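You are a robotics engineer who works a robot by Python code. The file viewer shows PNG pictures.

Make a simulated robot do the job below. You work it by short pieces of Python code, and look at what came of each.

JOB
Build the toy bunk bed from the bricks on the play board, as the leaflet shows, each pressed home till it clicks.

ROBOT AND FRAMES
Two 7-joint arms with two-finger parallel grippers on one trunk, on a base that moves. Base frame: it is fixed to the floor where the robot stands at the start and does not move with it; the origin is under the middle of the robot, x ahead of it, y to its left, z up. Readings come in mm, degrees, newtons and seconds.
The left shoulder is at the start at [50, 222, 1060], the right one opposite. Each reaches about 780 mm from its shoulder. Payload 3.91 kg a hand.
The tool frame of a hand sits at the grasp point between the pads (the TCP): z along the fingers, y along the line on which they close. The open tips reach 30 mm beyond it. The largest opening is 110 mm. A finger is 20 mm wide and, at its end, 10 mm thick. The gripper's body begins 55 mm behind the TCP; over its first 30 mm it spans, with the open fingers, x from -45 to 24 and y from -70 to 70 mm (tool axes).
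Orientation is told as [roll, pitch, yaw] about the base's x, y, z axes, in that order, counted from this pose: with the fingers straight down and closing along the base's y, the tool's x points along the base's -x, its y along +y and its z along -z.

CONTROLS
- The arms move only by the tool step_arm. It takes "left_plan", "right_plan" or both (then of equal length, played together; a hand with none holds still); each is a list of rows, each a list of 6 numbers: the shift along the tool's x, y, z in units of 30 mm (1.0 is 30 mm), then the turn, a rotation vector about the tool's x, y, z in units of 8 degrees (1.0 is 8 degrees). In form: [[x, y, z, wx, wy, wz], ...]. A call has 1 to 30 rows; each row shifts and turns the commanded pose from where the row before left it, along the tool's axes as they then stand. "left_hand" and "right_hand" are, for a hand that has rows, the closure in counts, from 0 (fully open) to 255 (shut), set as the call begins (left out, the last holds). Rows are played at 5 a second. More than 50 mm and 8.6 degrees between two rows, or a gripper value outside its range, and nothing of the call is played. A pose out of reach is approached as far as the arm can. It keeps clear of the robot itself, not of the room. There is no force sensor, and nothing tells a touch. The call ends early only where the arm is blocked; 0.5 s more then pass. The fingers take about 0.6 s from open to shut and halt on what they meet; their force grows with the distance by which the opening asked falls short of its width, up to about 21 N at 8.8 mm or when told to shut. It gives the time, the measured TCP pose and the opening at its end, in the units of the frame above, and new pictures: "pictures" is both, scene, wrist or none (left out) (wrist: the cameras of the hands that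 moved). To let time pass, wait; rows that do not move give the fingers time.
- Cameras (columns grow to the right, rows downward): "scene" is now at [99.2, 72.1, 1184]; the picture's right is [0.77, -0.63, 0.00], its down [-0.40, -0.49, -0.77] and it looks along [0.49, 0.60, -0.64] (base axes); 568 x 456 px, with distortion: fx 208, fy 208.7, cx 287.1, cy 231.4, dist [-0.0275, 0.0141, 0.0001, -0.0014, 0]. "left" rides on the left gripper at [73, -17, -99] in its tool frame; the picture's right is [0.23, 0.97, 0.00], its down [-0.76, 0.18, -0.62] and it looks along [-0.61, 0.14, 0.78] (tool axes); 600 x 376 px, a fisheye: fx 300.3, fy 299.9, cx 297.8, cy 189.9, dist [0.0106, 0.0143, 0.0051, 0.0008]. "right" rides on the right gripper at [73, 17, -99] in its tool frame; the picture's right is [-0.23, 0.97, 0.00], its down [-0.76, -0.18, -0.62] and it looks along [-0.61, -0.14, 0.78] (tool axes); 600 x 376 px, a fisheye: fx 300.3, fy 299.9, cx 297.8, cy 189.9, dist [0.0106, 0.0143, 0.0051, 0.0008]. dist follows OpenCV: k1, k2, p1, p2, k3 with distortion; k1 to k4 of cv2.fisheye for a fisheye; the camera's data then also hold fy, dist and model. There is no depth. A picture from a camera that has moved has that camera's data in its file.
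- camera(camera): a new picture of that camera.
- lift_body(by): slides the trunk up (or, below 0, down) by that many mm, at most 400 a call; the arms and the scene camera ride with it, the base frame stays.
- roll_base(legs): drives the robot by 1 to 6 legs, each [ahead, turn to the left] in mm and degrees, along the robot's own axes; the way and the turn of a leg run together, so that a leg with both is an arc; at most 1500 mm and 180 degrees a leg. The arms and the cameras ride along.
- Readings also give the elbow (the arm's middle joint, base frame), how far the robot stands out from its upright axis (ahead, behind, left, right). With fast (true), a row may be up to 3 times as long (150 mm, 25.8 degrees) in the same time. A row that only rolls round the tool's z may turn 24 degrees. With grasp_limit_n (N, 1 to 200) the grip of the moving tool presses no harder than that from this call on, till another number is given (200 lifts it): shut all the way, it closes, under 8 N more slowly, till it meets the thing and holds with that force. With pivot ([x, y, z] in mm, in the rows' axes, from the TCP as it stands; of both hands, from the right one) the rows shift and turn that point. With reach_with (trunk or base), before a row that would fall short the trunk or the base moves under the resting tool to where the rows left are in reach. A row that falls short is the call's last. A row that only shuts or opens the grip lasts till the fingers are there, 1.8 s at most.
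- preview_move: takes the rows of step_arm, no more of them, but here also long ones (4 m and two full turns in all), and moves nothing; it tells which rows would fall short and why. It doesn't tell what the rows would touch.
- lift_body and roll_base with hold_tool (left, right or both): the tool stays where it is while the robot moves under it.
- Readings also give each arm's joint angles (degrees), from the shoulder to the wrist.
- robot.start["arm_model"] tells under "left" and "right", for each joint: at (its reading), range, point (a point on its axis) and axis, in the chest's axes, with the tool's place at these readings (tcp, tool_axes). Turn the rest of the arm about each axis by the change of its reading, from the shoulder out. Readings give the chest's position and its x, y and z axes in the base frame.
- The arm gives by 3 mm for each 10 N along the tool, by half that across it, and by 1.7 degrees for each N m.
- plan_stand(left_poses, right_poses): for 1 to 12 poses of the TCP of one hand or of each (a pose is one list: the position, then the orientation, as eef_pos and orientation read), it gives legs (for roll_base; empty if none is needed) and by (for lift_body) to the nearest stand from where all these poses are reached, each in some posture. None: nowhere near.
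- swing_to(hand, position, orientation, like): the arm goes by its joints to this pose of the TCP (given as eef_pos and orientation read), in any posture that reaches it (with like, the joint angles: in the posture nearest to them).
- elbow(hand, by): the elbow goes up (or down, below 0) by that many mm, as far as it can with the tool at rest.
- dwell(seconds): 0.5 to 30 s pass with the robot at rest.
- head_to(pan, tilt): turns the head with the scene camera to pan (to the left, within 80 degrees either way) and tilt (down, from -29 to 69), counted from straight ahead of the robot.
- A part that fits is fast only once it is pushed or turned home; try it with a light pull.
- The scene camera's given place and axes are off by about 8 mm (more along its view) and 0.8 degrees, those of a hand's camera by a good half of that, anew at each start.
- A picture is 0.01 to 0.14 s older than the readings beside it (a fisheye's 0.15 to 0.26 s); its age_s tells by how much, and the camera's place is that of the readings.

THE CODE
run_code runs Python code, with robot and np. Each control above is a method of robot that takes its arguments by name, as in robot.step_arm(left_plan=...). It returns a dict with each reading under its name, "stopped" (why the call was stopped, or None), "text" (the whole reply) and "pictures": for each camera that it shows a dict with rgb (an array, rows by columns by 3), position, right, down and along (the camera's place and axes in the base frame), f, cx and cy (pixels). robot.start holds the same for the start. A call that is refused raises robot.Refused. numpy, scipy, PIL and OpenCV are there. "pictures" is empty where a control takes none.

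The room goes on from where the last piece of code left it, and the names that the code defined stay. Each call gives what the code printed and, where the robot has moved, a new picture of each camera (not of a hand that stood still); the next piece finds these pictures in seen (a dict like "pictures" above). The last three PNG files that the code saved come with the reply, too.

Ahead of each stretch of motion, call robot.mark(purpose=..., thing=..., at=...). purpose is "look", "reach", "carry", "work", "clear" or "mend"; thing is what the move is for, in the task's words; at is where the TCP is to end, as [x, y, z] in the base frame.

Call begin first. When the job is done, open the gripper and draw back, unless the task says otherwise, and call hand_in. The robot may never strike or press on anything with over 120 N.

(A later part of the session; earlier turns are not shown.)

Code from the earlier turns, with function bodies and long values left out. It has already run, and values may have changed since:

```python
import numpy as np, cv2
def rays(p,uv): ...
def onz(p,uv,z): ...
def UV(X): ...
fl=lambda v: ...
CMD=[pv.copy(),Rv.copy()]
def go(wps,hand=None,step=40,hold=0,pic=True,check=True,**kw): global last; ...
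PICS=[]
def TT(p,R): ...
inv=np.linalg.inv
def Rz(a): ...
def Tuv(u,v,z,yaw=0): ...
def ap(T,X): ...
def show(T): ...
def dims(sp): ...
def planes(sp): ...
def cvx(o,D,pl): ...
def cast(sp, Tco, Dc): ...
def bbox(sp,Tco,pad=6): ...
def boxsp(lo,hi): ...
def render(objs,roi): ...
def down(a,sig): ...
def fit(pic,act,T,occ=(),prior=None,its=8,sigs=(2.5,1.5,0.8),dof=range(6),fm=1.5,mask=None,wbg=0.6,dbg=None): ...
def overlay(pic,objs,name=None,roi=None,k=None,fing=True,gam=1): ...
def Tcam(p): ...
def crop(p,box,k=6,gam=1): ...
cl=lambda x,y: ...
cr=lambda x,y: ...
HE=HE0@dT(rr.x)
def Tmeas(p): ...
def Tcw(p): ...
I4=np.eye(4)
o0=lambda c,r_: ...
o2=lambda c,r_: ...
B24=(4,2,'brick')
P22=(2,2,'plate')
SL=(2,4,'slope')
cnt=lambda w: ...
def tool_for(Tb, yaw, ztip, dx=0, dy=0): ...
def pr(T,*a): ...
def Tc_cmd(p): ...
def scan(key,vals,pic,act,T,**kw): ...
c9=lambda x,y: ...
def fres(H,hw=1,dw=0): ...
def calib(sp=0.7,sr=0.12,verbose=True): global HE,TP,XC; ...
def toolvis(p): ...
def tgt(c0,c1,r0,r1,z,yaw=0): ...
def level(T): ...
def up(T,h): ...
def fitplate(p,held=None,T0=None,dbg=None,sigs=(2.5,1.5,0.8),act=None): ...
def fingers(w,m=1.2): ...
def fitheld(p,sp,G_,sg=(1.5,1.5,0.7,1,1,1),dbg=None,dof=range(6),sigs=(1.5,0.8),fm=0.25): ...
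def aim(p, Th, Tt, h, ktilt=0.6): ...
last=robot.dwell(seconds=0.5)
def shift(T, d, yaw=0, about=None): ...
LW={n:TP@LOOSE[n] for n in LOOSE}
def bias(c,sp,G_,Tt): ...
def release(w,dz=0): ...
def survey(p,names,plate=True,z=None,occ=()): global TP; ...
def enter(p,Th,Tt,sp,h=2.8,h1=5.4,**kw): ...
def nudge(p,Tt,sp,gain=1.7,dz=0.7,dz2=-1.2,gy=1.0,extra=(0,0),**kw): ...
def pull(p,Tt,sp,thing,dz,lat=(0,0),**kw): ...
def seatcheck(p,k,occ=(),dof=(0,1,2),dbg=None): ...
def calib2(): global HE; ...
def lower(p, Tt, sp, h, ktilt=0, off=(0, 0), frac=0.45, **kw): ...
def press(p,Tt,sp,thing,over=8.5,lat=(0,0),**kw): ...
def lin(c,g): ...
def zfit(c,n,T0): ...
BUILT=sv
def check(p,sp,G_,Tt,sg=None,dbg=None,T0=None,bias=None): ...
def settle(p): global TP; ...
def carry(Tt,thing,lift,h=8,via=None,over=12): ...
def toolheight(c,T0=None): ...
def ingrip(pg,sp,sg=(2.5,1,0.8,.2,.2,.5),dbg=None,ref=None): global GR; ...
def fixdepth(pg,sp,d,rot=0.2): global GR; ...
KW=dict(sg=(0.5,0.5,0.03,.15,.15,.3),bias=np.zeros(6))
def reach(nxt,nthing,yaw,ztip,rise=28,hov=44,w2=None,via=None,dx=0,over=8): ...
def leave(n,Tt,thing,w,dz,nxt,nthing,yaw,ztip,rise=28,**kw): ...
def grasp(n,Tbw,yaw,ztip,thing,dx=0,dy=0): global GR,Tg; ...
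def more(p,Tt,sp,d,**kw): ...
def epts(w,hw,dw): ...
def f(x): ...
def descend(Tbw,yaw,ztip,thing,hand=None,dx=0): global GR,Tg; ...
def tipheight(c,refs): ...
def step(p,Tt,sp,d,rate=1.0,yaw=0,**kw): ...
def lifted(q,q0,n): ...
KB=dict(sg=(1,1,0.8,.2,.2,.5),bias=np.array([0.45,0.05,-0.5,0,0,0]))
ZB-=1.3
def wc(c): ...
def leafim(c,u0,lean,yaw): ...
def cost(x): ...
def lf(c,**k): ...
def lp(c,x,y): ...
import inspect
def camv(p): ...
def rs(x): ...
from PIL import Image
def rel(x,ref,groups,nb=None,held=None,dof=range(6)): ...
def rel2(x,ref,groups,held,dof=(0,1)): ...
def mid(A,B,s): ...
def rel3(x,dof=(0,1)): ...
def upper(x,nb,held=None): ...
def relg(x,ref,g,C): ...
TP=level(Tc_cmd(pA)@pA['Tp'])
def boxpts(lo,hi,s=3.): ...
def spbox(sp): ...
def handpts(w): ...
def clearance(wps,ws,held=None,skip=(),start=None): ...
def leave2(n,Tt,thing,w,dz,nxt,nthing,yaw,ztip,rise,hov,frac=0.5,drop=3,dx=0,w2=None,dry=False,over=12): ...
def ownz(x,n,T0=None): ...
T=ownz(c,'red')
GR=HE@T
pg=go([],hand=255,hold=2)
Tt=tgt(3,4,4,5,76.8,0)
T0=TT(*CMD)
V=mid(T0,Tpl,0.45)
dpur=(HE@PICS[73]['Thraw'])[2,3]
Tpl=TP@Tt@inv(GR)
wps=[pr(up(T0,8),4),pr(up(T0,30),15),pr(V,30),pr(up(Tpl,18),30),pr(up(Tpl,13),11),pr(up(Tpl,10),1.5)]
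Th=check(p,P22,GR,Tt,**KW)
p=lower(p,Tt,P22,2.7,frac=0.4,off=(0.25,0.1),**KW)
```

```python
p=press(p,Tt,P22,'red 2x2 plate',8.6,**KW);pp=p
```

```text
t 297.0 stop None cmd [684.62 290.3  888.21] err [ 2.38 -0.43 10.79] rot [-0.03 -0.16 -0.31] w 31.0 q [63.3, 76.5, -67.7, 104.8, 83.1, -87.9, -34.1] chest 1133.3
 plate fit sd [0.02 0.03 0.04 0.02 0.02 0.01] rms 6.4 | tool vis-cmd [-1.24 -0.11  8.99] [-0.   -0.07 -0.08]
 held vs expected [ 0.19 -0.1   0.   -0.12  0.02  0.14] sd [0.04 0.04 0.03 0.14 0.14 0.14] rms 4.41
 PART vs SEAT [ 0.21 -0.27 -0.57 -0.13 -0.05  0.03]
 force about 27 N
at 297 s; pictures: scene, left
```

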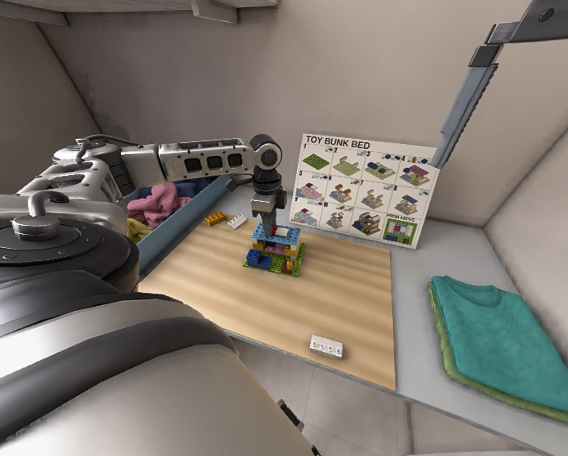

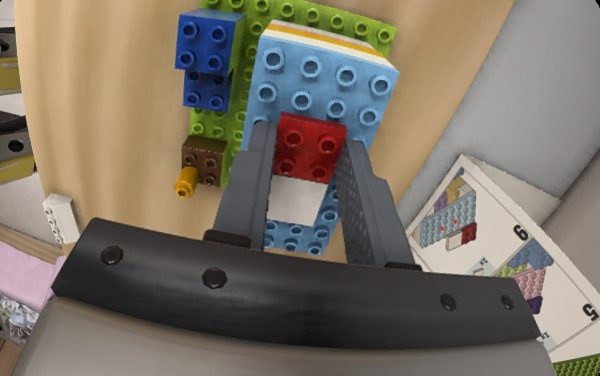

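```python
p,Th=pull(p,Tt,P22,'red 2x2 plate',p['defl']+1.7,**KW)
sc=robot.camera(camera='scene')['pictures']['scene']
Image.fromarray(sc['rgb'][140:280,110:290]).resize((1260,980),Image.BICUBIC).save('a.png')
kb=[k for k,x in enumerate(PICS) if abs(UV(x['cmd'][0])[0]-466.02)<0.1][-1]
Image.fromarray(np.hstack([PICS[kb]['rgb'][:,300:],PICS[105]['rgb'][:,300:]])).resize((1500,940),Image.BICUBIC).save('b.png')
print(kb,show(LW['oA']),show(LW['sBL']),show(LW['sF']))
```

```text
t 298.3 stop None cmd [684.62 290.3  897.93] err [ 1.08 -0.13  3.27] rot [ 0.07 -0.06 -0.21] w 31.0 q [63.5, 76.6, -67.5, 105.2, 83.3, -88.4, -33.9] chest 1133.6
 plate fit sd [0.02 0.03 0.04 0.02 0.02 0.01] rms 7.08 | tool vis-cmd [-1.23 -0.1  -0.7 ] [-0.01 -0.04 -0.09]
 held vs expected [ 0.23 -0.12  0.   -0.11  0.03  0.17] sd [0.04 0.04 0.03 0.14 0.14 0.14] rms 4.93
 PART vs SEAT [ 0.24 -0.28 -0.54 -0.13 -0.01  0.04]
 plate lifted [1.19 0.03 0.7  0.01 0.04 0.09]
126 [766.95 527.8  785.56   0.     0.   -32.45] [ 771.45  447.34  785.56    0.     -0.   -104.78] [456.71  87.72 785.56  -0.     0.     0.6 ]
at 298 s; pictures: scene, a.png, b.png
```

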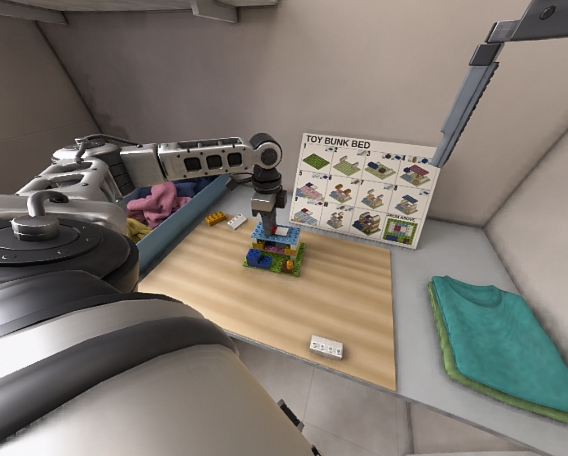

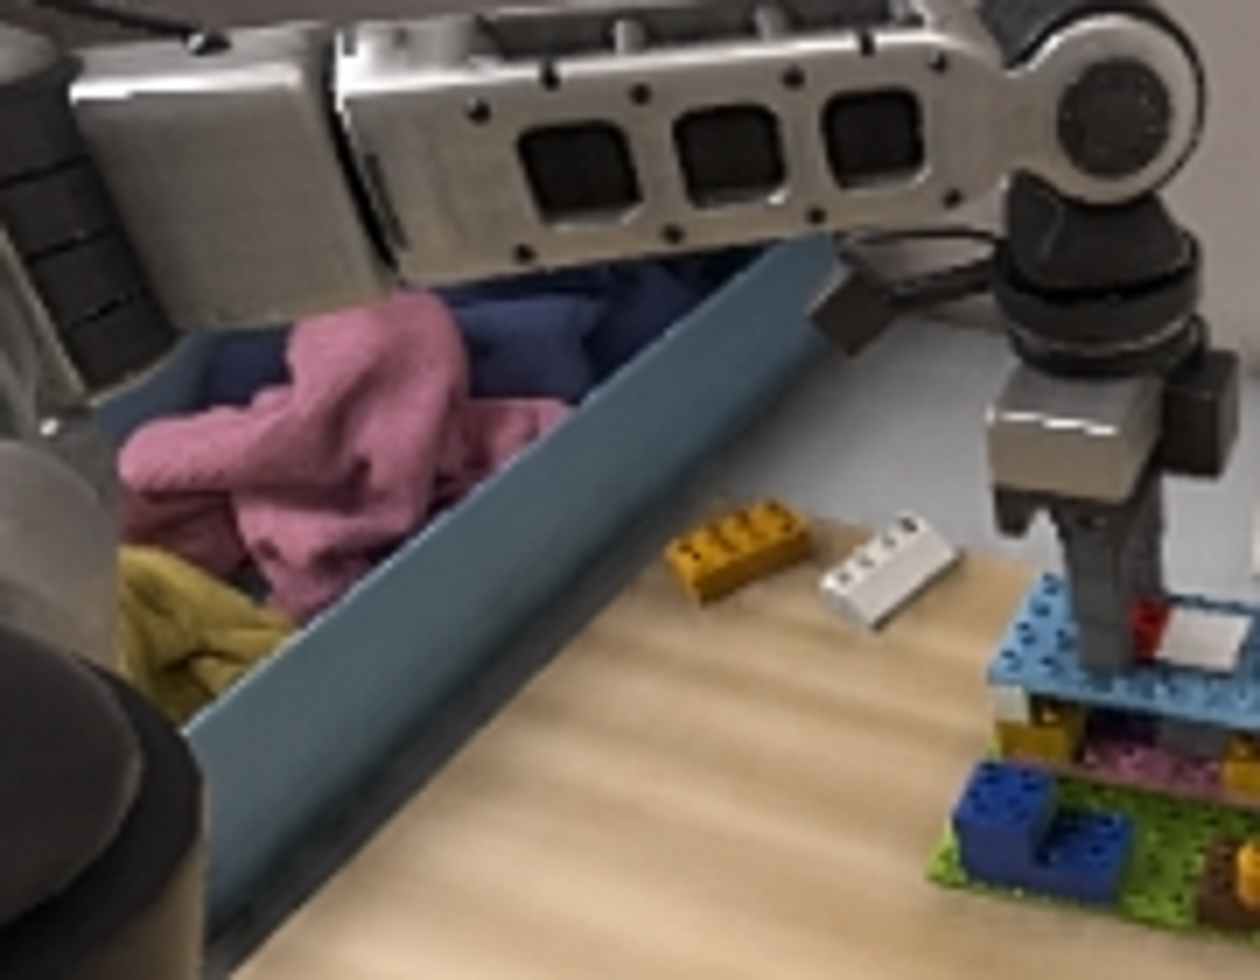

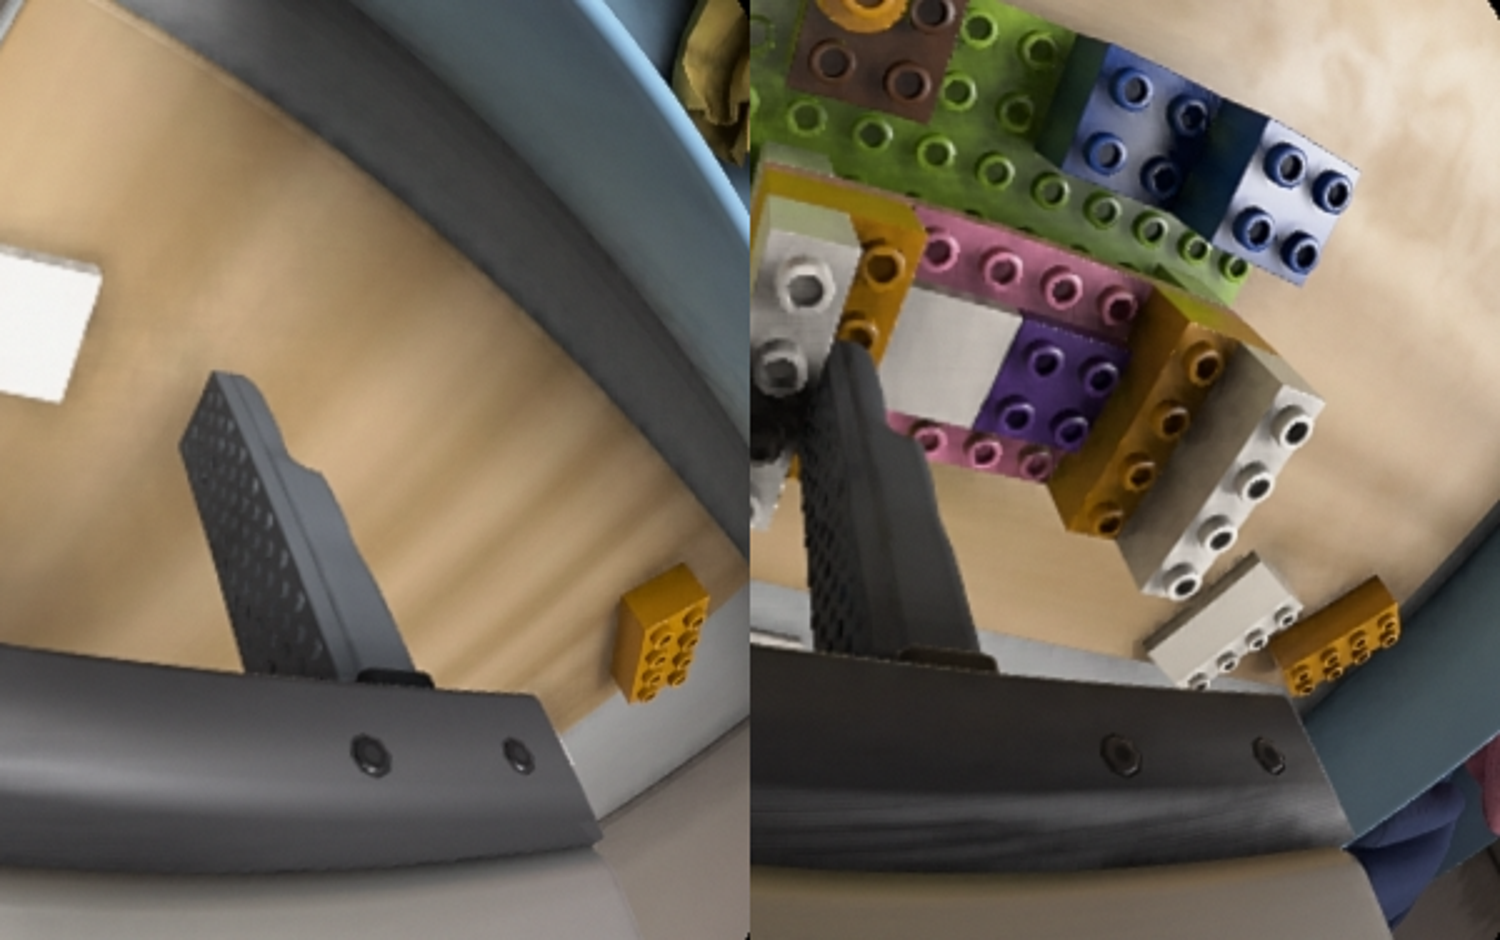

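```python
w1=camv(PICS[kb])
def plane(c,uv):
    r=np.array(rays(c,np.array(uv,float)));n=np.cross(r[0],r[-1]);n/=np.linalg.norm(n);return n,n@np.array(c['position'])
n1,d1=plane(w1,[[300+570/2.5,0/2.5],[300+748/2.5,235/2.5]])
for uv in ([110+190/7,140+738/7],[110+500/7,140+475/7],[110+785/7,140+245/7]):
    r=np.array(rays(sc,np.array([uv])))[0];o=np.array(sc['position']);t=(d1-n1@o)/(n1@r);X=o+t*r;print(UV(X),X[2]-ZB)
print('wall foot',[UV(x) for x in onz(w1,np.array([[300+345/2.5,0],[300+600/2.5,265/2.5],[300+748/2.5,455/2.5]]),ZB-6)])
Tg_=tool_for(LW['oA'],0,9.5);X=ap(Tg_,handpts(50));Xu=np.array([UV(x) for x in X])
for lo,hi in((0,40),(40,80),(80,125),(125,170)):
    m=(Xu[:,2]-ZB>=lo)&(Xu[:,2]-ZB<hi);print(lo,hi,'max v',Xu[m,1].max())
```

```text
[547.15 625.18 843.2 ] 57.63908256306422
[737.38 627.31 838.73] 53.16444146181118
[1017.77  634.41  822.87] 37.30887016550196
wall foot [array([493.95, 616.47, 779.56]), array([598.15, 610.37, 779.56]), array([735.04, 608.48, 779.56])]
0 40 max v 568.6072516271968
40 80 max v 568.6072516271968
80 125 max v 599.7472969833059
125 170 max v 587.2094748148438
at 298 s; pictures: none, as the robot has not moved
```

```python
settle(p)
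leave2('red',Tt,'red 2x2 plate',42,-0.6,'oA','last orange 2x4 brick',0,9.5,18,42,frac=0.45,w2=48,dry=True)
p=leave2('red',Tt,'red 2x2 plate',42,-0.6,'oA','last orange 2x4 brick',0,9.5,18,42,frac=0.45,w2=48)
res=survey(p,['oA'],plate=False)
```

```text
leg to [685. 290. 915.] clear (np.float64(0.5), 'built14', np.float64(0.0))
  leg to [722. 397. 912.] clear (np.float64(11.3), 'built16', np.float64(0.27))
  leg to [767. 528. 870.] clear (np.float64(30.8), 'oA', np.float64(1.0))
  leg to [767. 528. 861.] clear (np.float64(22.0), 'oA', np.float64(1.0))
  leg to [767. 528. 858.] clear (np.float64(19.1), 'oA', np.float64(1.0))
t 298.8 stop None cmd [684.62 290.3  897.33] err [ 1.22 -0.08  3.47] rot [ 0.07 -0.06 -0.31] w 31.0 q [63.4, 76.6, -67.5, 105.1, 83.2, -88.3, -33.9] chest 1133.7
t 299.4 stop None cmd [684.62 290.3  897.33] err [ 1.35 -0.04  3.57] rot [ 0.07 -0.06 -0.31] w 41.8 q [63.4, 76.6, -67.5, 105.1, 83.2, -88.3, -33.9] chest 1133.7
t 302.7 stop None cmd [766.95 527.8  857.56] err [1.92 0.19 1.04] rot [-0.25 -0.2  -0.15] w 47.9 q [56.1, 79.6, -65.0, 57.4, 89.9, -79.6, -30.6] chest 1133.7
  oA [767.53 527.77 785.92 -32.67] [0.14 0.08 0.33 0.14] 8.7 was [766.95 527.8  -32.45]
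 board z 785.92 -> oA [767.57 527.75 785.92   0.     0.   -32.64]
at 303 s; pictures: scene, left, a.png
```

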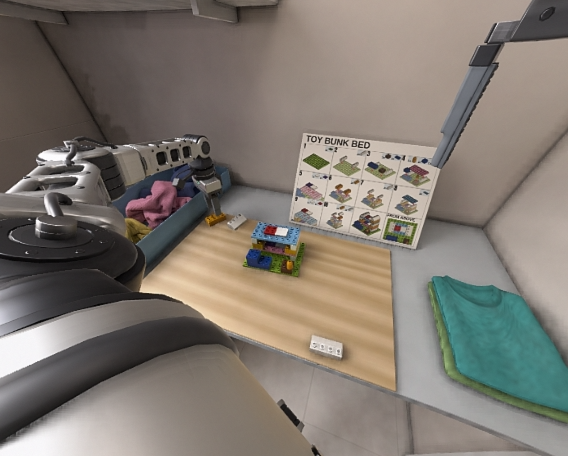

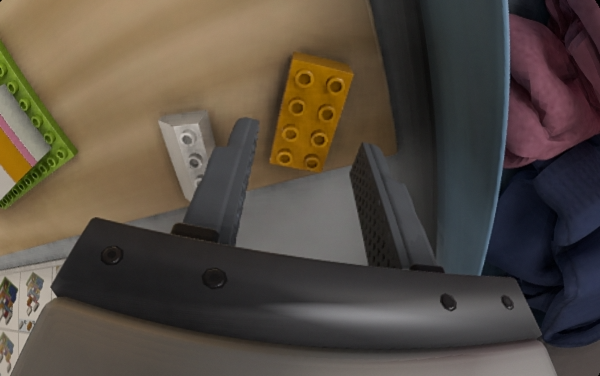

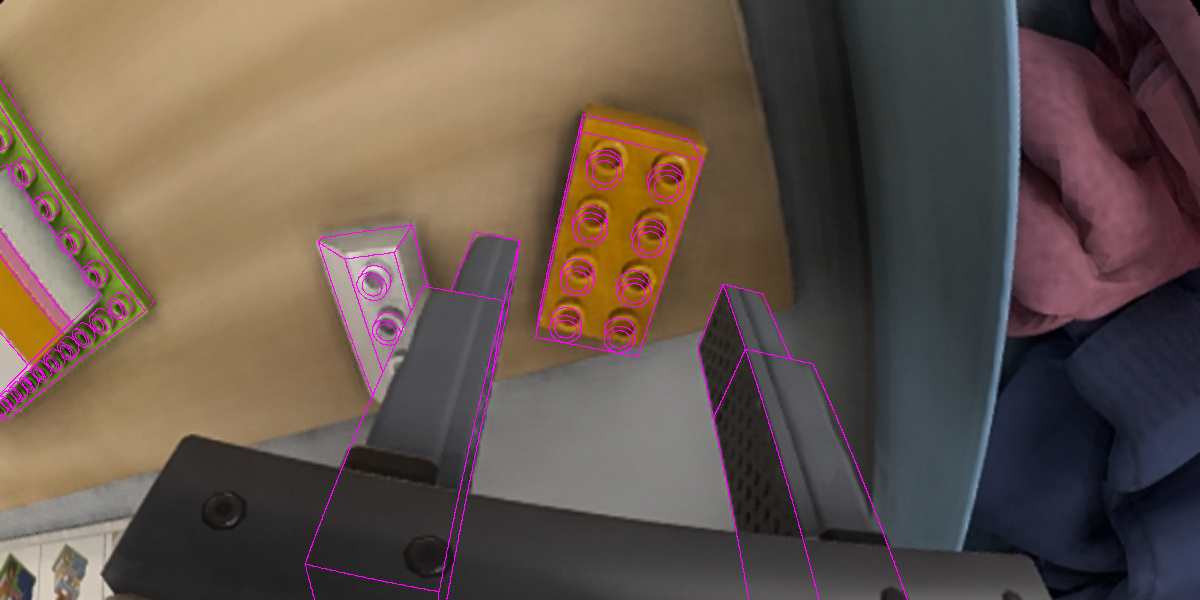

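```python
cv_=camv(p)
X=np.array(onz(cv_,np.array([[304,79],[335,85],[297,107],[326,114],[290,133],[318,139],[284,157],[312,162.]]),ZB+23.6));c0=UV(X.mean(0));print(c0)
LW['oA']=Tuv(c0[0],c0[1],ZB,-32.5)
res=survey(p,['oA','sBL'],plate=False)
overlay(p,[(B24,inv(Tc_cmd(p))@res['oA']),(SL,inv(Tc_cmd(p))@res['sBL'])],'a.png',(140,40,380,200),5)
```

```text
[763.3  530.21 809.16]
  oA [764.18 530.15 784.85 -32.46] [0.05 0.02 0.11 0.04] 4.68 was [763.3  530.21 -32.5 ]
  sBL [ 768.31  450.28  789.66 -106.  ] [0.3  0.26 0.55 0.18] 4.72 was [ 771.45  447.34 -104.78]
 board z 785.18 -> oA [764.05 530.18 785.18   0.     0.   -32.45]
at 303 s; pictures: a.png
```

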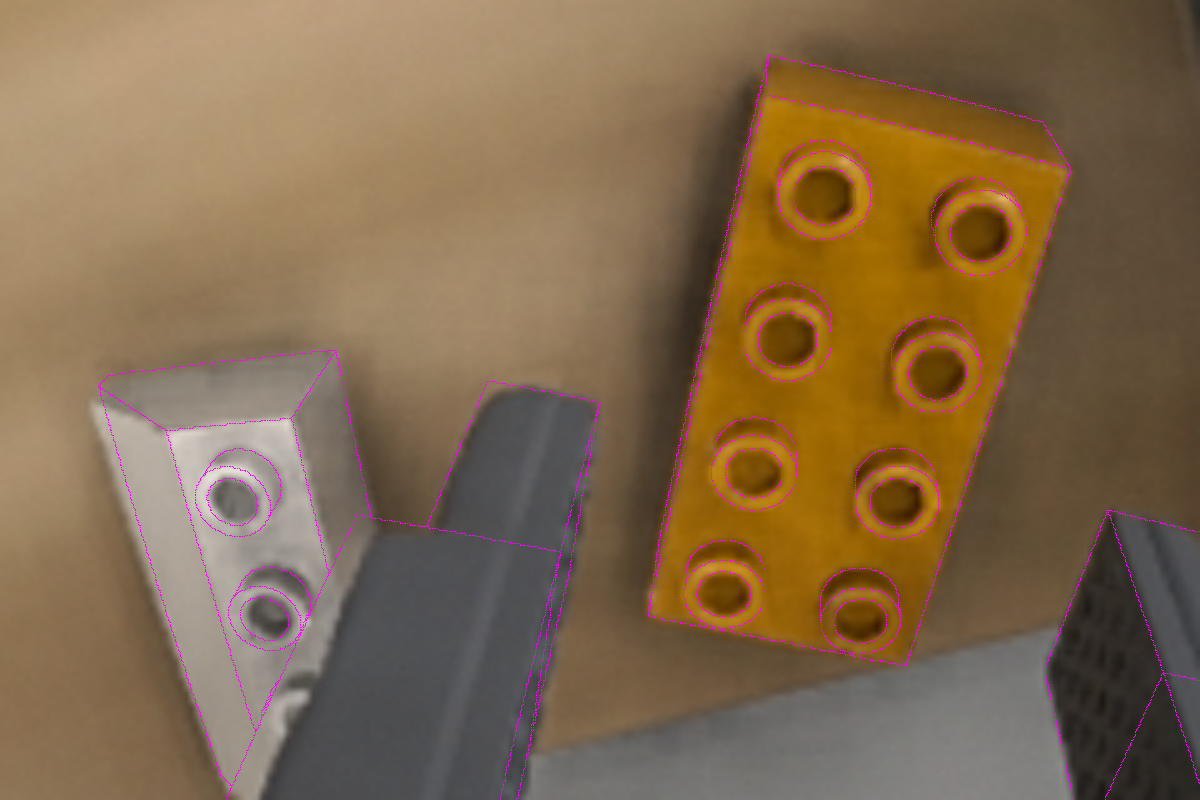

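```python
pS=p
res['oA'][2,3]=785.0
pg=grasp('oA',res['oA'],0,9.8,'last orange 2x4 brick')
ingrip(pg,B24,dbg='b.png')
Tt=tgt(7,8,3,6,76.8,0)
Tpl=TP@Tt@inv(GR);T0=TT(*CMD)
V=mid(T0,Tpl,0.4);V[:3,:3]=Rz(14)@T0[:3,:3];V[2,3]=Tpl[2,3]+22
wps=[pr(up(T0,36),14),pr(V,32),pr(up(Tpl,21),32),pr(up(Tpl,13),10),pr(up(Tpl,10),1.5)]
clearance(wps,[31],(B24,GR),skip=('oA',))
```

```text
t 303.8 stop None cmd [764.05 530.18 824.8 ] err [ 2.26 -1.28  1.2 ] rot [-0.25 -0.2  -0.05] w 47.9 q [55.1, 78.0, -70.2, 54.7, 93.0, -74.0, -31.9] chest 1134.9
t 304.6 stop None cmd [764.05 530.18 824.8 ] err [ 2.35 -1.77  1.3 ] rot [-0.25 -0.2  -0.05] w 30.5 q [55.0, 77.9, -70.1, 54.8, 92.9, -74.0, -31.8] chest 1134.9
 held vs expected [-0.41  0.13 -0.61 -0.14 -0.04 -0.14] sd [0.11 0.07 0.13 0.14 0.12 0.06] rms 5.06
 in tool [ 0.41  0.13 40.41]
  leg to [764. 530. 861.] clear (np.float64(30.1), 'sBL', np.float64(0.0))
  leg to [734. 408. 925.] clear (np.float64(27.7), 'sBL', np.float64(0.2))
  leg to [689. 225. 924.] clear (np.float64(10.4), 'built16', np.float64(0.84))
  leg to [689. 225. 916.] clear (np.float64(6.6), 'built15', np.float64(1.0))
  leg to [689. 225. 913.] clear (np.float64(3.6), 'built15', np.float64(1.0))
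at 305 s; pictures: scene, left, b.png
```

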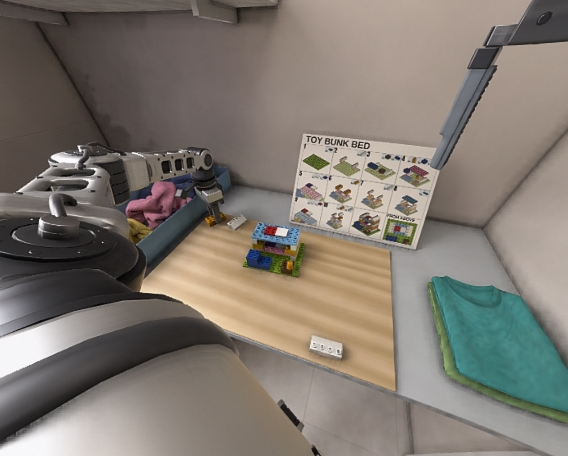

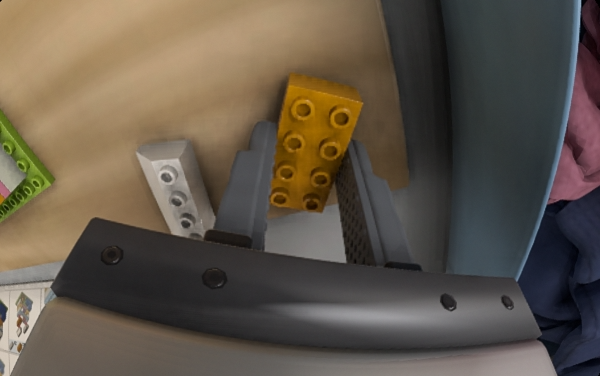

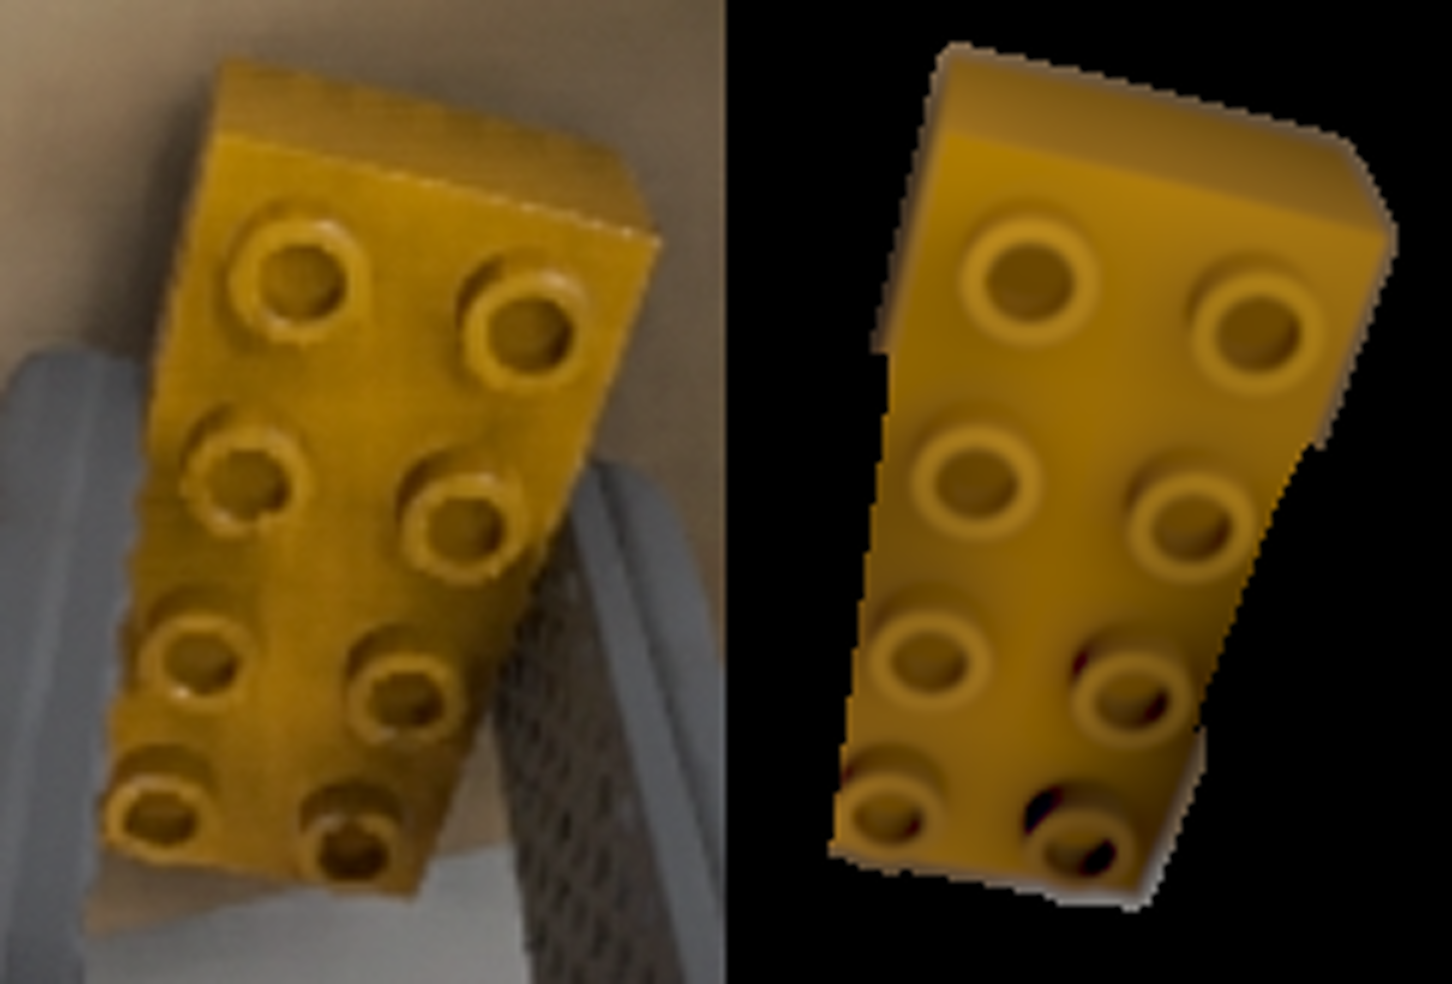

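```python
pS2=pg
robot.mark(purpose='carry',thing='last orange 2x4 brick',at=fl(Tpl[:3,3]))
p=go(wps,hold=3)
Th=check(p,B24,GR,Tt,**KB)
overlay(p,[(sp,p['Tp']@L_) for sp,L_ in BUILT]+[(B24,Th)],'a.png',(200,0,600,280),3)
for k in (15,16): seatcheck(p,k,occ=[(B24,Th)],dof=(0,1))
```

```text
t 308.7 stop None cmd [688.74 225.21 912.77] err [-0.02 -0.26  4.23] rot [-0.34 -0.06 -0.19] w 30.5 q [67.6, 66.0, -67.0, 103.4, 81.9, -94.3, 64.2] chest 1132.8
 plate fit sd [0.03 0.05 0.05 0.03 0.03 0.02] rms 6.6 | tool vis-cmd [-0.81  0.3   1.61] [-0.16 -0.06  0.14]
 held vs expected [-0.09 -0.12  0.34 -0.14  0.08  0.11] sd [0.08 0.07 0.12 0.14 0.09 0.06] rms 5.87
 PART vs SEAT [-1.04  0.11 12.45 -0.3   0.02  0.26]
 built 15 (2, 2, 'tile') [ 0.2  -0.05  0.   -0.   -0.    0.  ] [0.04 0.03 0.   0.   0.   0.  ] 2.92
 built 16 (2, 2, 'plate') [ 0.18  0.12  0.   -0.   -0.    0.  ] [0.04 0.04 0.   0.   0.   0.  ] 6.43
at 309 s; pictures: scene, left, a.png
```

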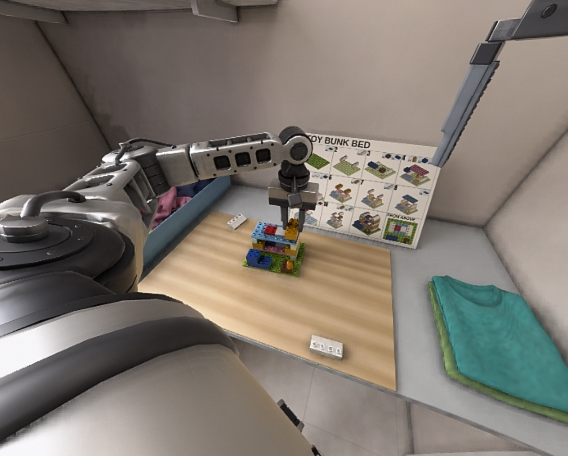

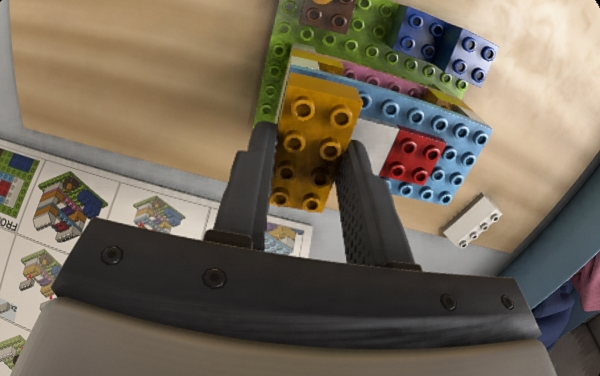

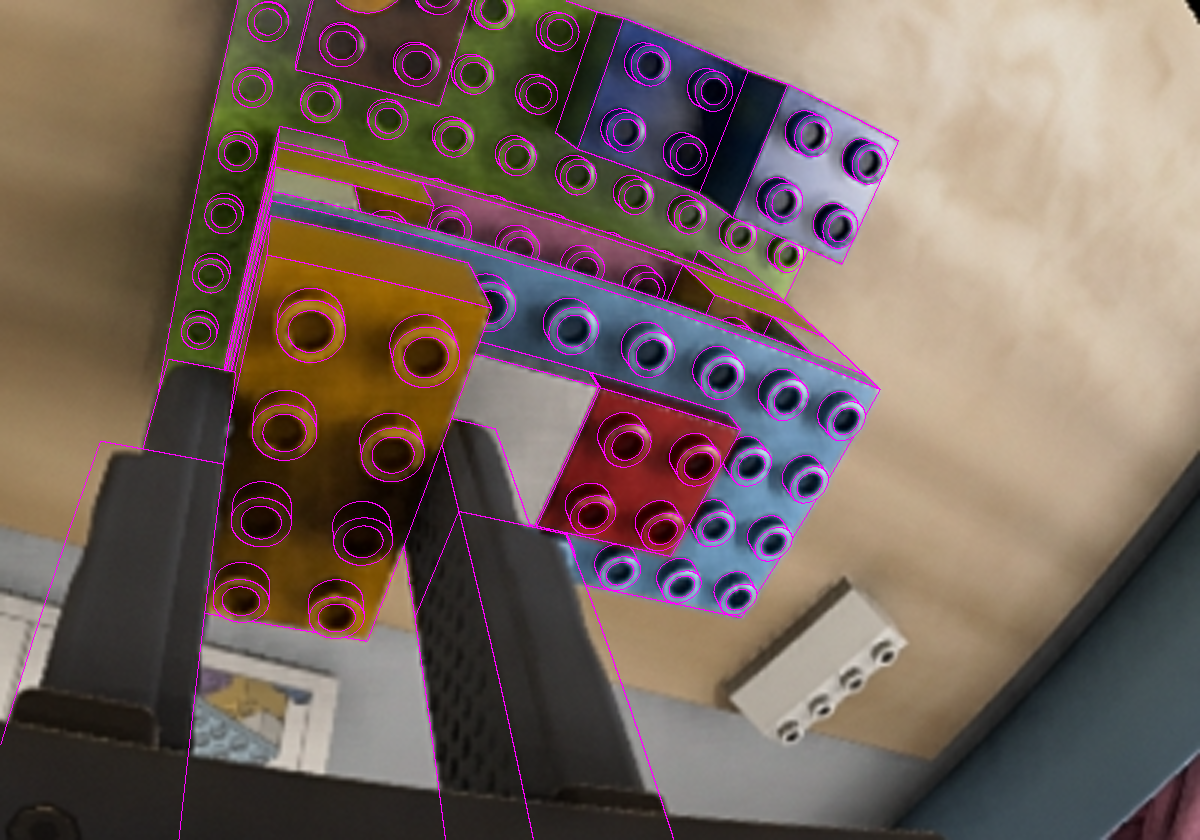

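```python
p=lower(p,Tt,B24,2.9,frac=0.45,off=(0.0,-0.35),**KB)
```

```text
t 310.8 stop None cmd [689.8  224.82 903.22] err [ 1.66 -1.99  4.58] rot [-0.33 -0.26 -0.04] w 30.5 q [66.7, 65.6, -67.4, 102.9, 81.1, -93.2, 63.9] chest 1132.9
 plate fit sd [0.03 0.04 0.04 0.03 0.02 0.02] rms 7.5 | tool vis-cmd [-0.85  0.55  2.38] [-0.19 -0.19  0.15]
 held vs expected [-0.11 -0.16  0.37 -0.16  0.09  0.07] sd [0.09 0.07 0.13 0.14 0.11 0.06] rms 6.94
 PART vs SEAT [ 0.03 -0.15  3.7  -0.37 -0.08 -0.03]
at 311 s; pictures: scene, left
```

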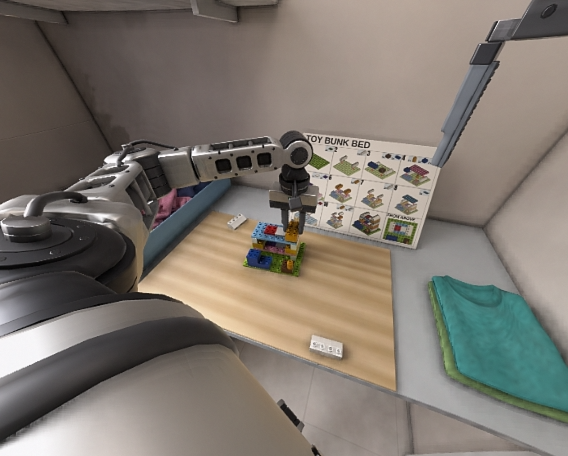

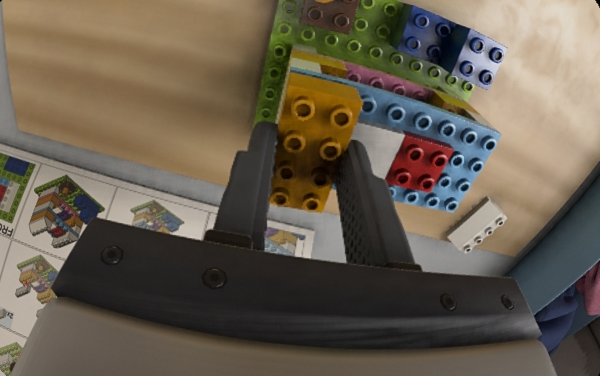

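```python
p=press(p,Tt,B24,'last orange 2x4 brick',9.2,**KB);pp=p
```

```text
t 312.7 stop None cmd [689.8  224.82 890.32] err [ 1.91 -0.33 13.68] rot [-0.42 -0.47  0.06] w 30.5 q [66.0, 65.6, -67.4, 102.8, 80.4, -92.4, 63.8] chest 1131.3
 plate fit sd [0.03 0.04 0.04 0.03 0.02 0.02] rms 6.94 | tool vis-cmd [-1.07  0.58 11.47] [-0.31 -0.53  0.14]
 held vs expected [-0.14 -0.16  0.47 -0.16  0.11  0.06] sd [0.09 0.07 0.12 0.14 0.1  0.06] rms 6.37
 PART vs SEAT [ 0.02 -0.21 -0.01 -0.51 -0.4  -0.07]
 force about 30 N
at 313 s; pictures: scene, left
```

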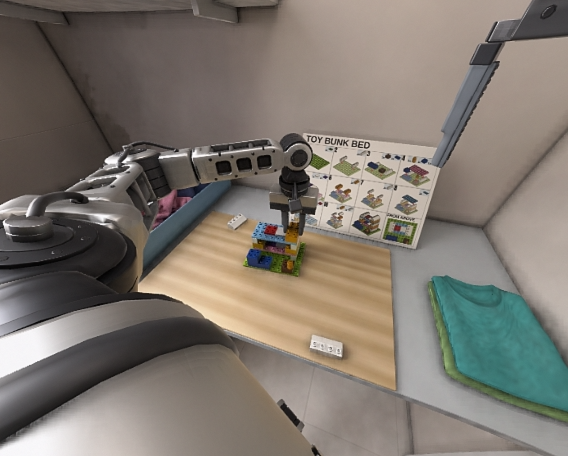

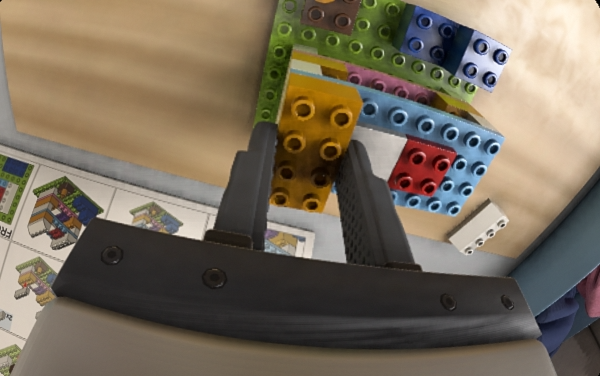

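```python
p,Th=pull(p,Tt,B24,'last orange 2x4 brick',p['defl']+2.2,**KB)
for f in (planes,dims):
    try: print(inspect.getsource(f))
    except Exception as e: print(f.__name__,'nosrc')
print(planes(SL)); print(dims(SL))
Image.fromarray(pS2['rgb'][130:250,120:240]).resize((960,960),Image.BICUBIC).save('a.png')
kr=[k for k,x in enumerate(PICS) if abs(UV(x['cmd'][0])[0]-721.25)<0.1][-1]
Image.fromarray(np.rot90(PICS[kr]['rgb'][0:290,455:600],1)).resize((1450,725),Image.BICUBIC).save('b.png')
```

```text
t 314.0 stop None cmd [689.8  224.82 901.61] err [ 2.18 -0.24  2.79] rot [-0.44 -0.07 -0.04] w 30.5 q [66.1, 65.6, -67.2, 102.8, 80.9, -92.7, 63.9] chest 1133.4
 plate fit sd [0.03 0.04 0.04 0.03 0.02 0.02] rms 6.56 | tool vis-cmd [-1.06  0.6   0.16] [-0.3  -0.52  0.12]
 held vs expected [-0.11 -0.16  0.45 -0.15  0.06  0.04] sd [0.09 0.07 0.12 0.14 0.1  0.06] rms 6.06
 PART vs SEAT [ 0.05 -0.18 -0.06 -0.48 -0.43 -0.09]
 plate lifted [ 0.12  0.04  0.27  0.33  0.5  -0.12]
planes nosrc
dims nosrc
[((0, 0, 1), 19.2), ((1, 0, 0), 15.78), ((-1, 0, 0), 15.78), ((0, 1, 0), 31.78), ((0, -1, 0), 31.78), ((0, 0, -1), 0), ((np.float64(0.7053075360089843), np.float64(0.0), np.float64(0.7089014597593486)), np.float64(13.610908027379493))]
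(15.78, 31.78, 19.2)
at 314 s; pictures: scene, a.png, b.png
```

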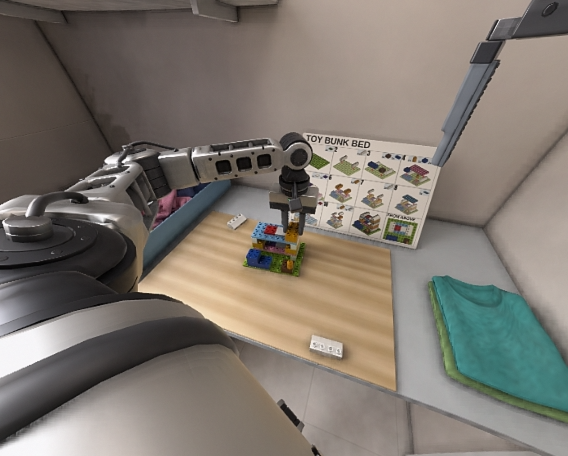

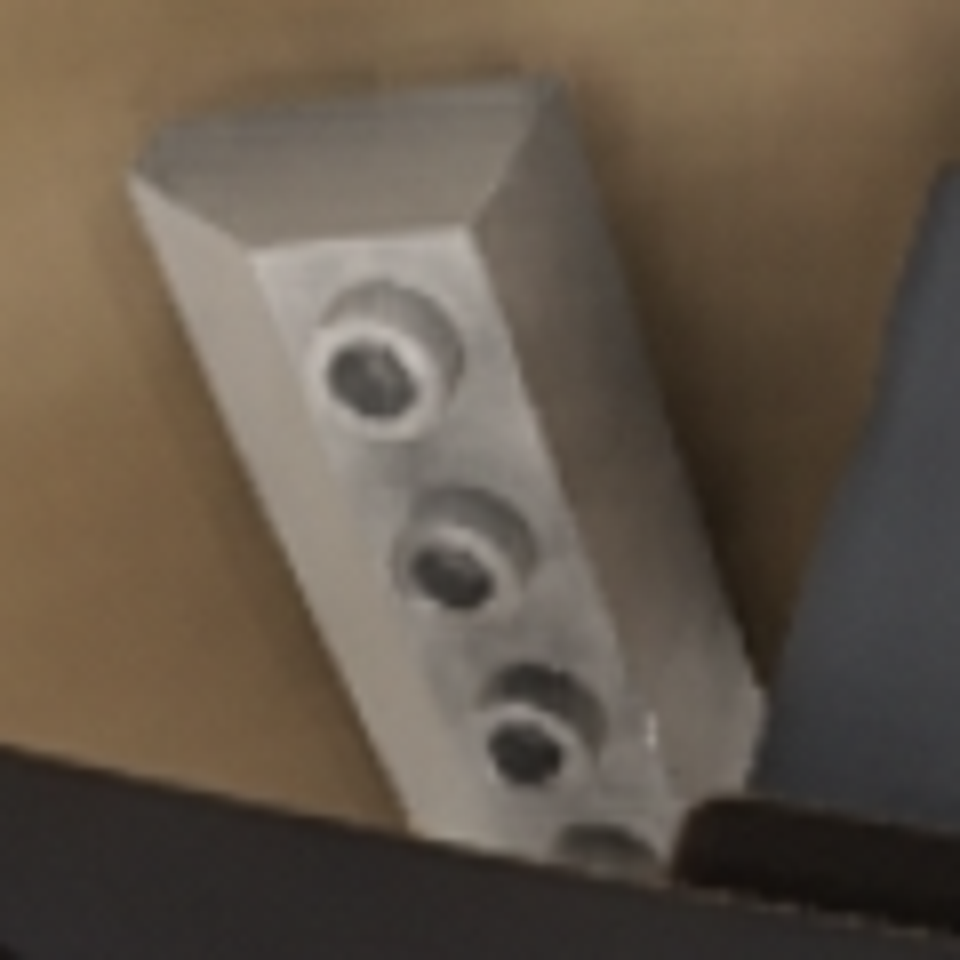

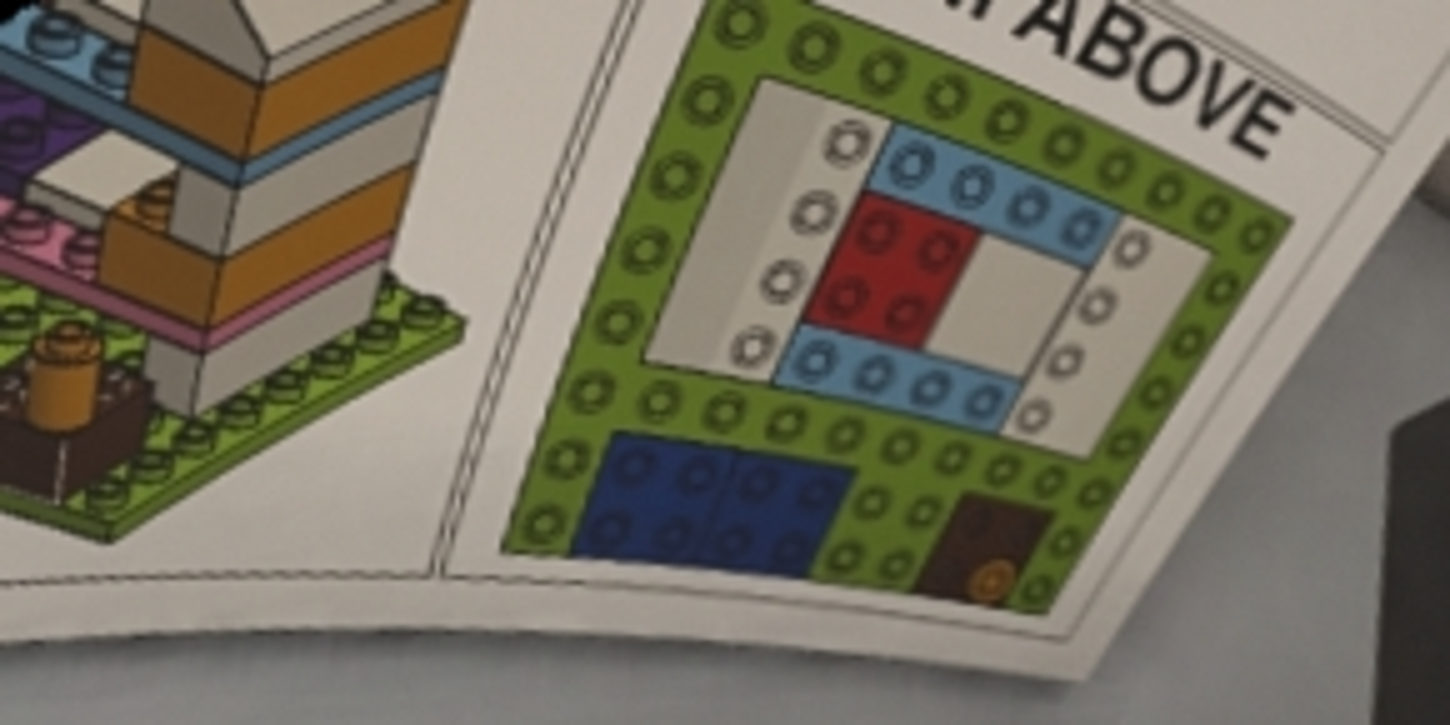

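```python
if 'planes0' not in globals(): planes0=planes
LIP=[3.5,0.0]
def planes(sp):
    P=list(planes0(sp))
    if len(sp)==3 and isinstance(sp[2],str) and sp[2]=='slope':
        n=np.array([19.2-LIP[0],0,15.78-LIP[1]]);n/=np.linalg.norm(n);P[-1]=(tuple(n),n@[LIP[1],0,19.2])
    return P
print(show(LW['sBL']))
for L_ in (3.5,4.5,5.5,6.4,7.2,8):
    LIP[0]=L_;o=[]
    for x in (pS,pS2):
        Ti=inv(Tc_cmd(x));T0=Ti@LW['sBL']
        T,i=fit(x,[(SL,I4)],T0,dof=(0,1,2,5),sigs=(2.5,1.5,0.8),prior=(T0,[4,4,2,1,1,4]))
        o.append((show(Tc_cmd(x)@T)[[0,1,2,5]],i['rms']))
    print(L_,o)
```

```text
[ 769.59  447.73  785.56    0.      0.   -106.8 ]
3.5 [(array([ 768.31,  450.29,  789.67, -106.  ]), 4.71), (array([ 768.66,  449.3 ,  786.  , -106.06]), 4.63)]
4.5 [(array([ 768.89,  449.7 ,  788.09, -105.64]), 4.38), (array([ 768.92,  449.04,  785.46, -105.87]), 4.32)]
5.5 [(array([ 769.61,  448.85,  786.09, -105.36]), 3.95), (array([ 769.02,  449.07,  785.36, -105.59]), 4.01)]
6.4 [(array([ 770.27,  448.07,  784.31, -105.13]), 3.68), (array([ 769.41,  448.78,  784.69, -105.21]), 3.73)]
7.2 [(array([ 770.87,  447.31,  782.64, -104.93]), 3.67), (array([ 770.01,  448.07,  783.46, -105.1 ]), 3.8)]
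8 [(array([ 771.38,  446.79,  781.39, -104.58]), 3.88), (array([ 770.17,  447.86,  783.13, -105.1 ]), 4.1)]
at 314 s; pictures: none, as the robot has not moved
```

```python
LIP[0]=6.4
survey(pS2,['sBL'],plate=False,z=784.7)
overlay(pS2,[(SL,inv(Tc_cmd(pS2))@up(LW['sBL'],784.7-ZB))],'a.png',(120,130,240,250),8)
print(last['left joints allow a turn about the tool\'s z of'],last['left_joint angles'])
print(robot.start['arm_model']['left'])
```

```text
sBL [ 769.41  448.78  784.69 -105.21] [0.11 0.12 0.17 0.08] 3.73 was [ 769.59  447.73 -106.8 ]
 board z 784.7 -> sBL [ 769.4   448.79  784.7     0.      0.   -105.21]
[230.0, -110.0] [66.1, 65.6, -67.2, 102.8, 80.9, -92.7, 63.9]
{'at': [8.34, 114.33, 8.76, 97.48, 116.9, -103.01, 10.7], 'range': [[-66.0, 170.0], [-23.0, 147.0], [-147.0, 147.0], [2.0, 144.0], [-164.0, 164.0], [-115.0, 115.0], [-172.0, 172.0]], 'point': [[50.0, 157.8, 0.0], [50.0, 222.2, 0.0], [44.7, 303.6, 36.4], [51.4, 492.1, 126.9], [140.9, 493.4, 156.5], [328.4, 458.0, 200.6], [328.4, 457.9, 145.6]], 'axis': [[0.0, -1.0, 0.0], [0.9894, 0.0, 0.145], [0.0598, -0.9112, -0.4077], [0.2813, 0.4072, -0.8689], [-0.9574, 0.1809, -0.2251], [-0.1857, -0.9826, 0.0001], [0.0001, 0.0001, 1.0]], 'slides': [False, False, False, False, False, False, False], 'tcp': [328.4, 457.9, 10.6], 'tool_axes': [[-1.0, 0.0001, 0.0001], [0.0001, 1.0, -0.0001], [-0.0001, -0.0001, -1.0]]}
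at 314 s; pictures: a.png
```

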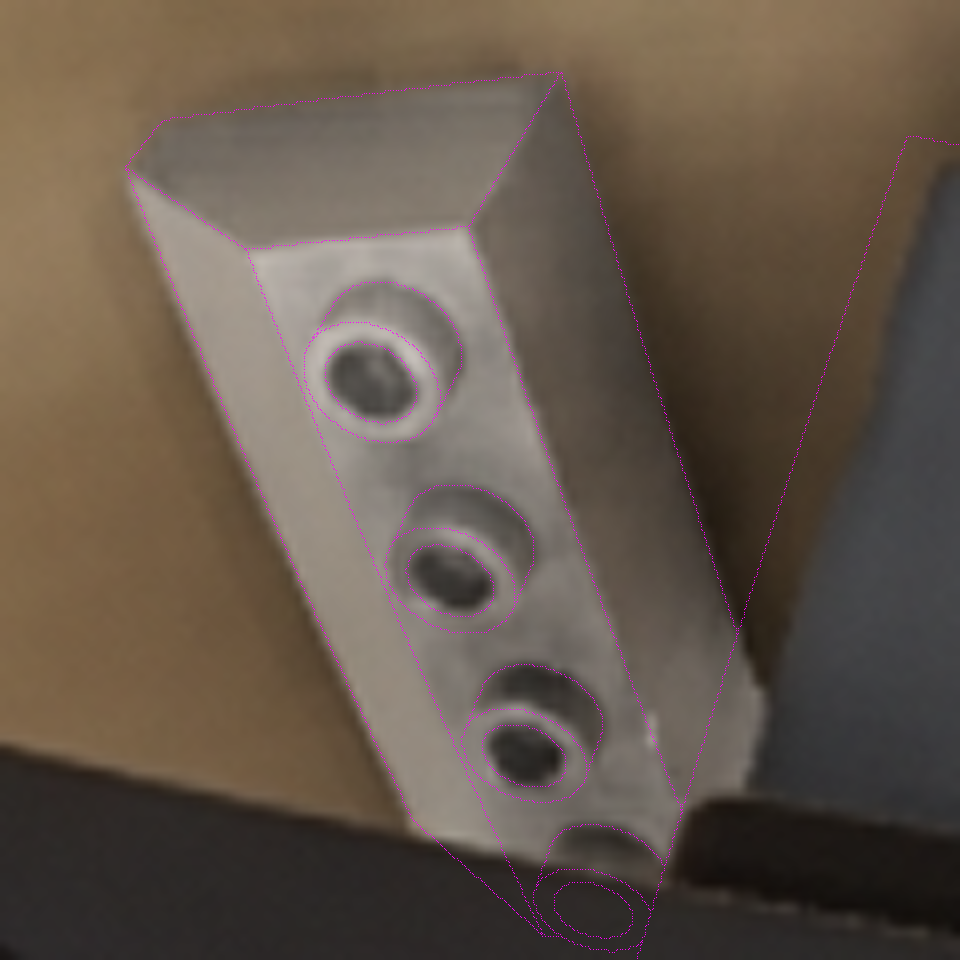

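```python
settle(p)
leave2('oA',Tt,'last orange 2x4 brick',73,-1.4,'sBL','white slope',0,4,30,38,frac=0.45,dry=True)
```

```text
leg to [690. 225. 930.] clear (np.float64(1.1), 'built16', np.float64(0.0))
  leg to [726. 326. 927.] clear (np.float64(12.3), 'built17', np.float64(0.64))
  leg to [769. 449. 866.] clear (np.float64(9.1), 'built14', np.float64(0.35))
  leg to [769. 449. 857.] clear (np.float64(18.0), 'sBL', np.float64(1.0))
  leg to [769. 449. 854.] clear (np.float64(15.1), 'sBL', np.float64(1.0))
at 314 s; pictures: none, as the robot has not moved
```

```python
p=leave2('oA',Tt,'last orange 2x4 brick',72,-1.4,'sBL','white slope',0,4,30,38,frac=0.56)
res=survey(p,['sBL'],plate=False)
overlay(p,[(SL,inv(Tc_cmd(p))@res['sBL'])],'b.png',(200,40,420,200),5)
```

```text
t 314.5 stop None cmd [689.8  224.82 900.21] err [ 2.32 -0.41  4.09] rot [-0.43 -0.17  0.06] w 30.5 q [66.0, 65.6, -67.2, 102.8, 80.7, -92.6, 63.9] chest 1133.5
t 315.1 stop None cmd [689.8  224.82 900.21] err [ 2.19 -0.68  4.09] rot [ 0.07 -0.14 -0.24] w 72.4 q [66.2, 65.3, -67.3, 102.8, 80.5, -93.1, 63.8] chest 1133.4
t 320.0 stop None cmd [769.4  448.79 853.56] err [4.14 0.03 2.84] rot [-0.29  0.08  0.01] w 72.4 q [62.3, 77.0, -71.4, 68.2, 87.9, -79.9, -89.3] chest 1131.4
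  sBL [ 767.92  447.92  784.51 -105.21] [0.05 0.02 0.1  0.05] 4.95 was [ 769.4   448.79 -105.21]
 board z 784.51 -> sBL [ 767.93  447.92  784.51    0.      0.   -105.21]
at 320 s; pictures: scene, left, a.png, b.png
```

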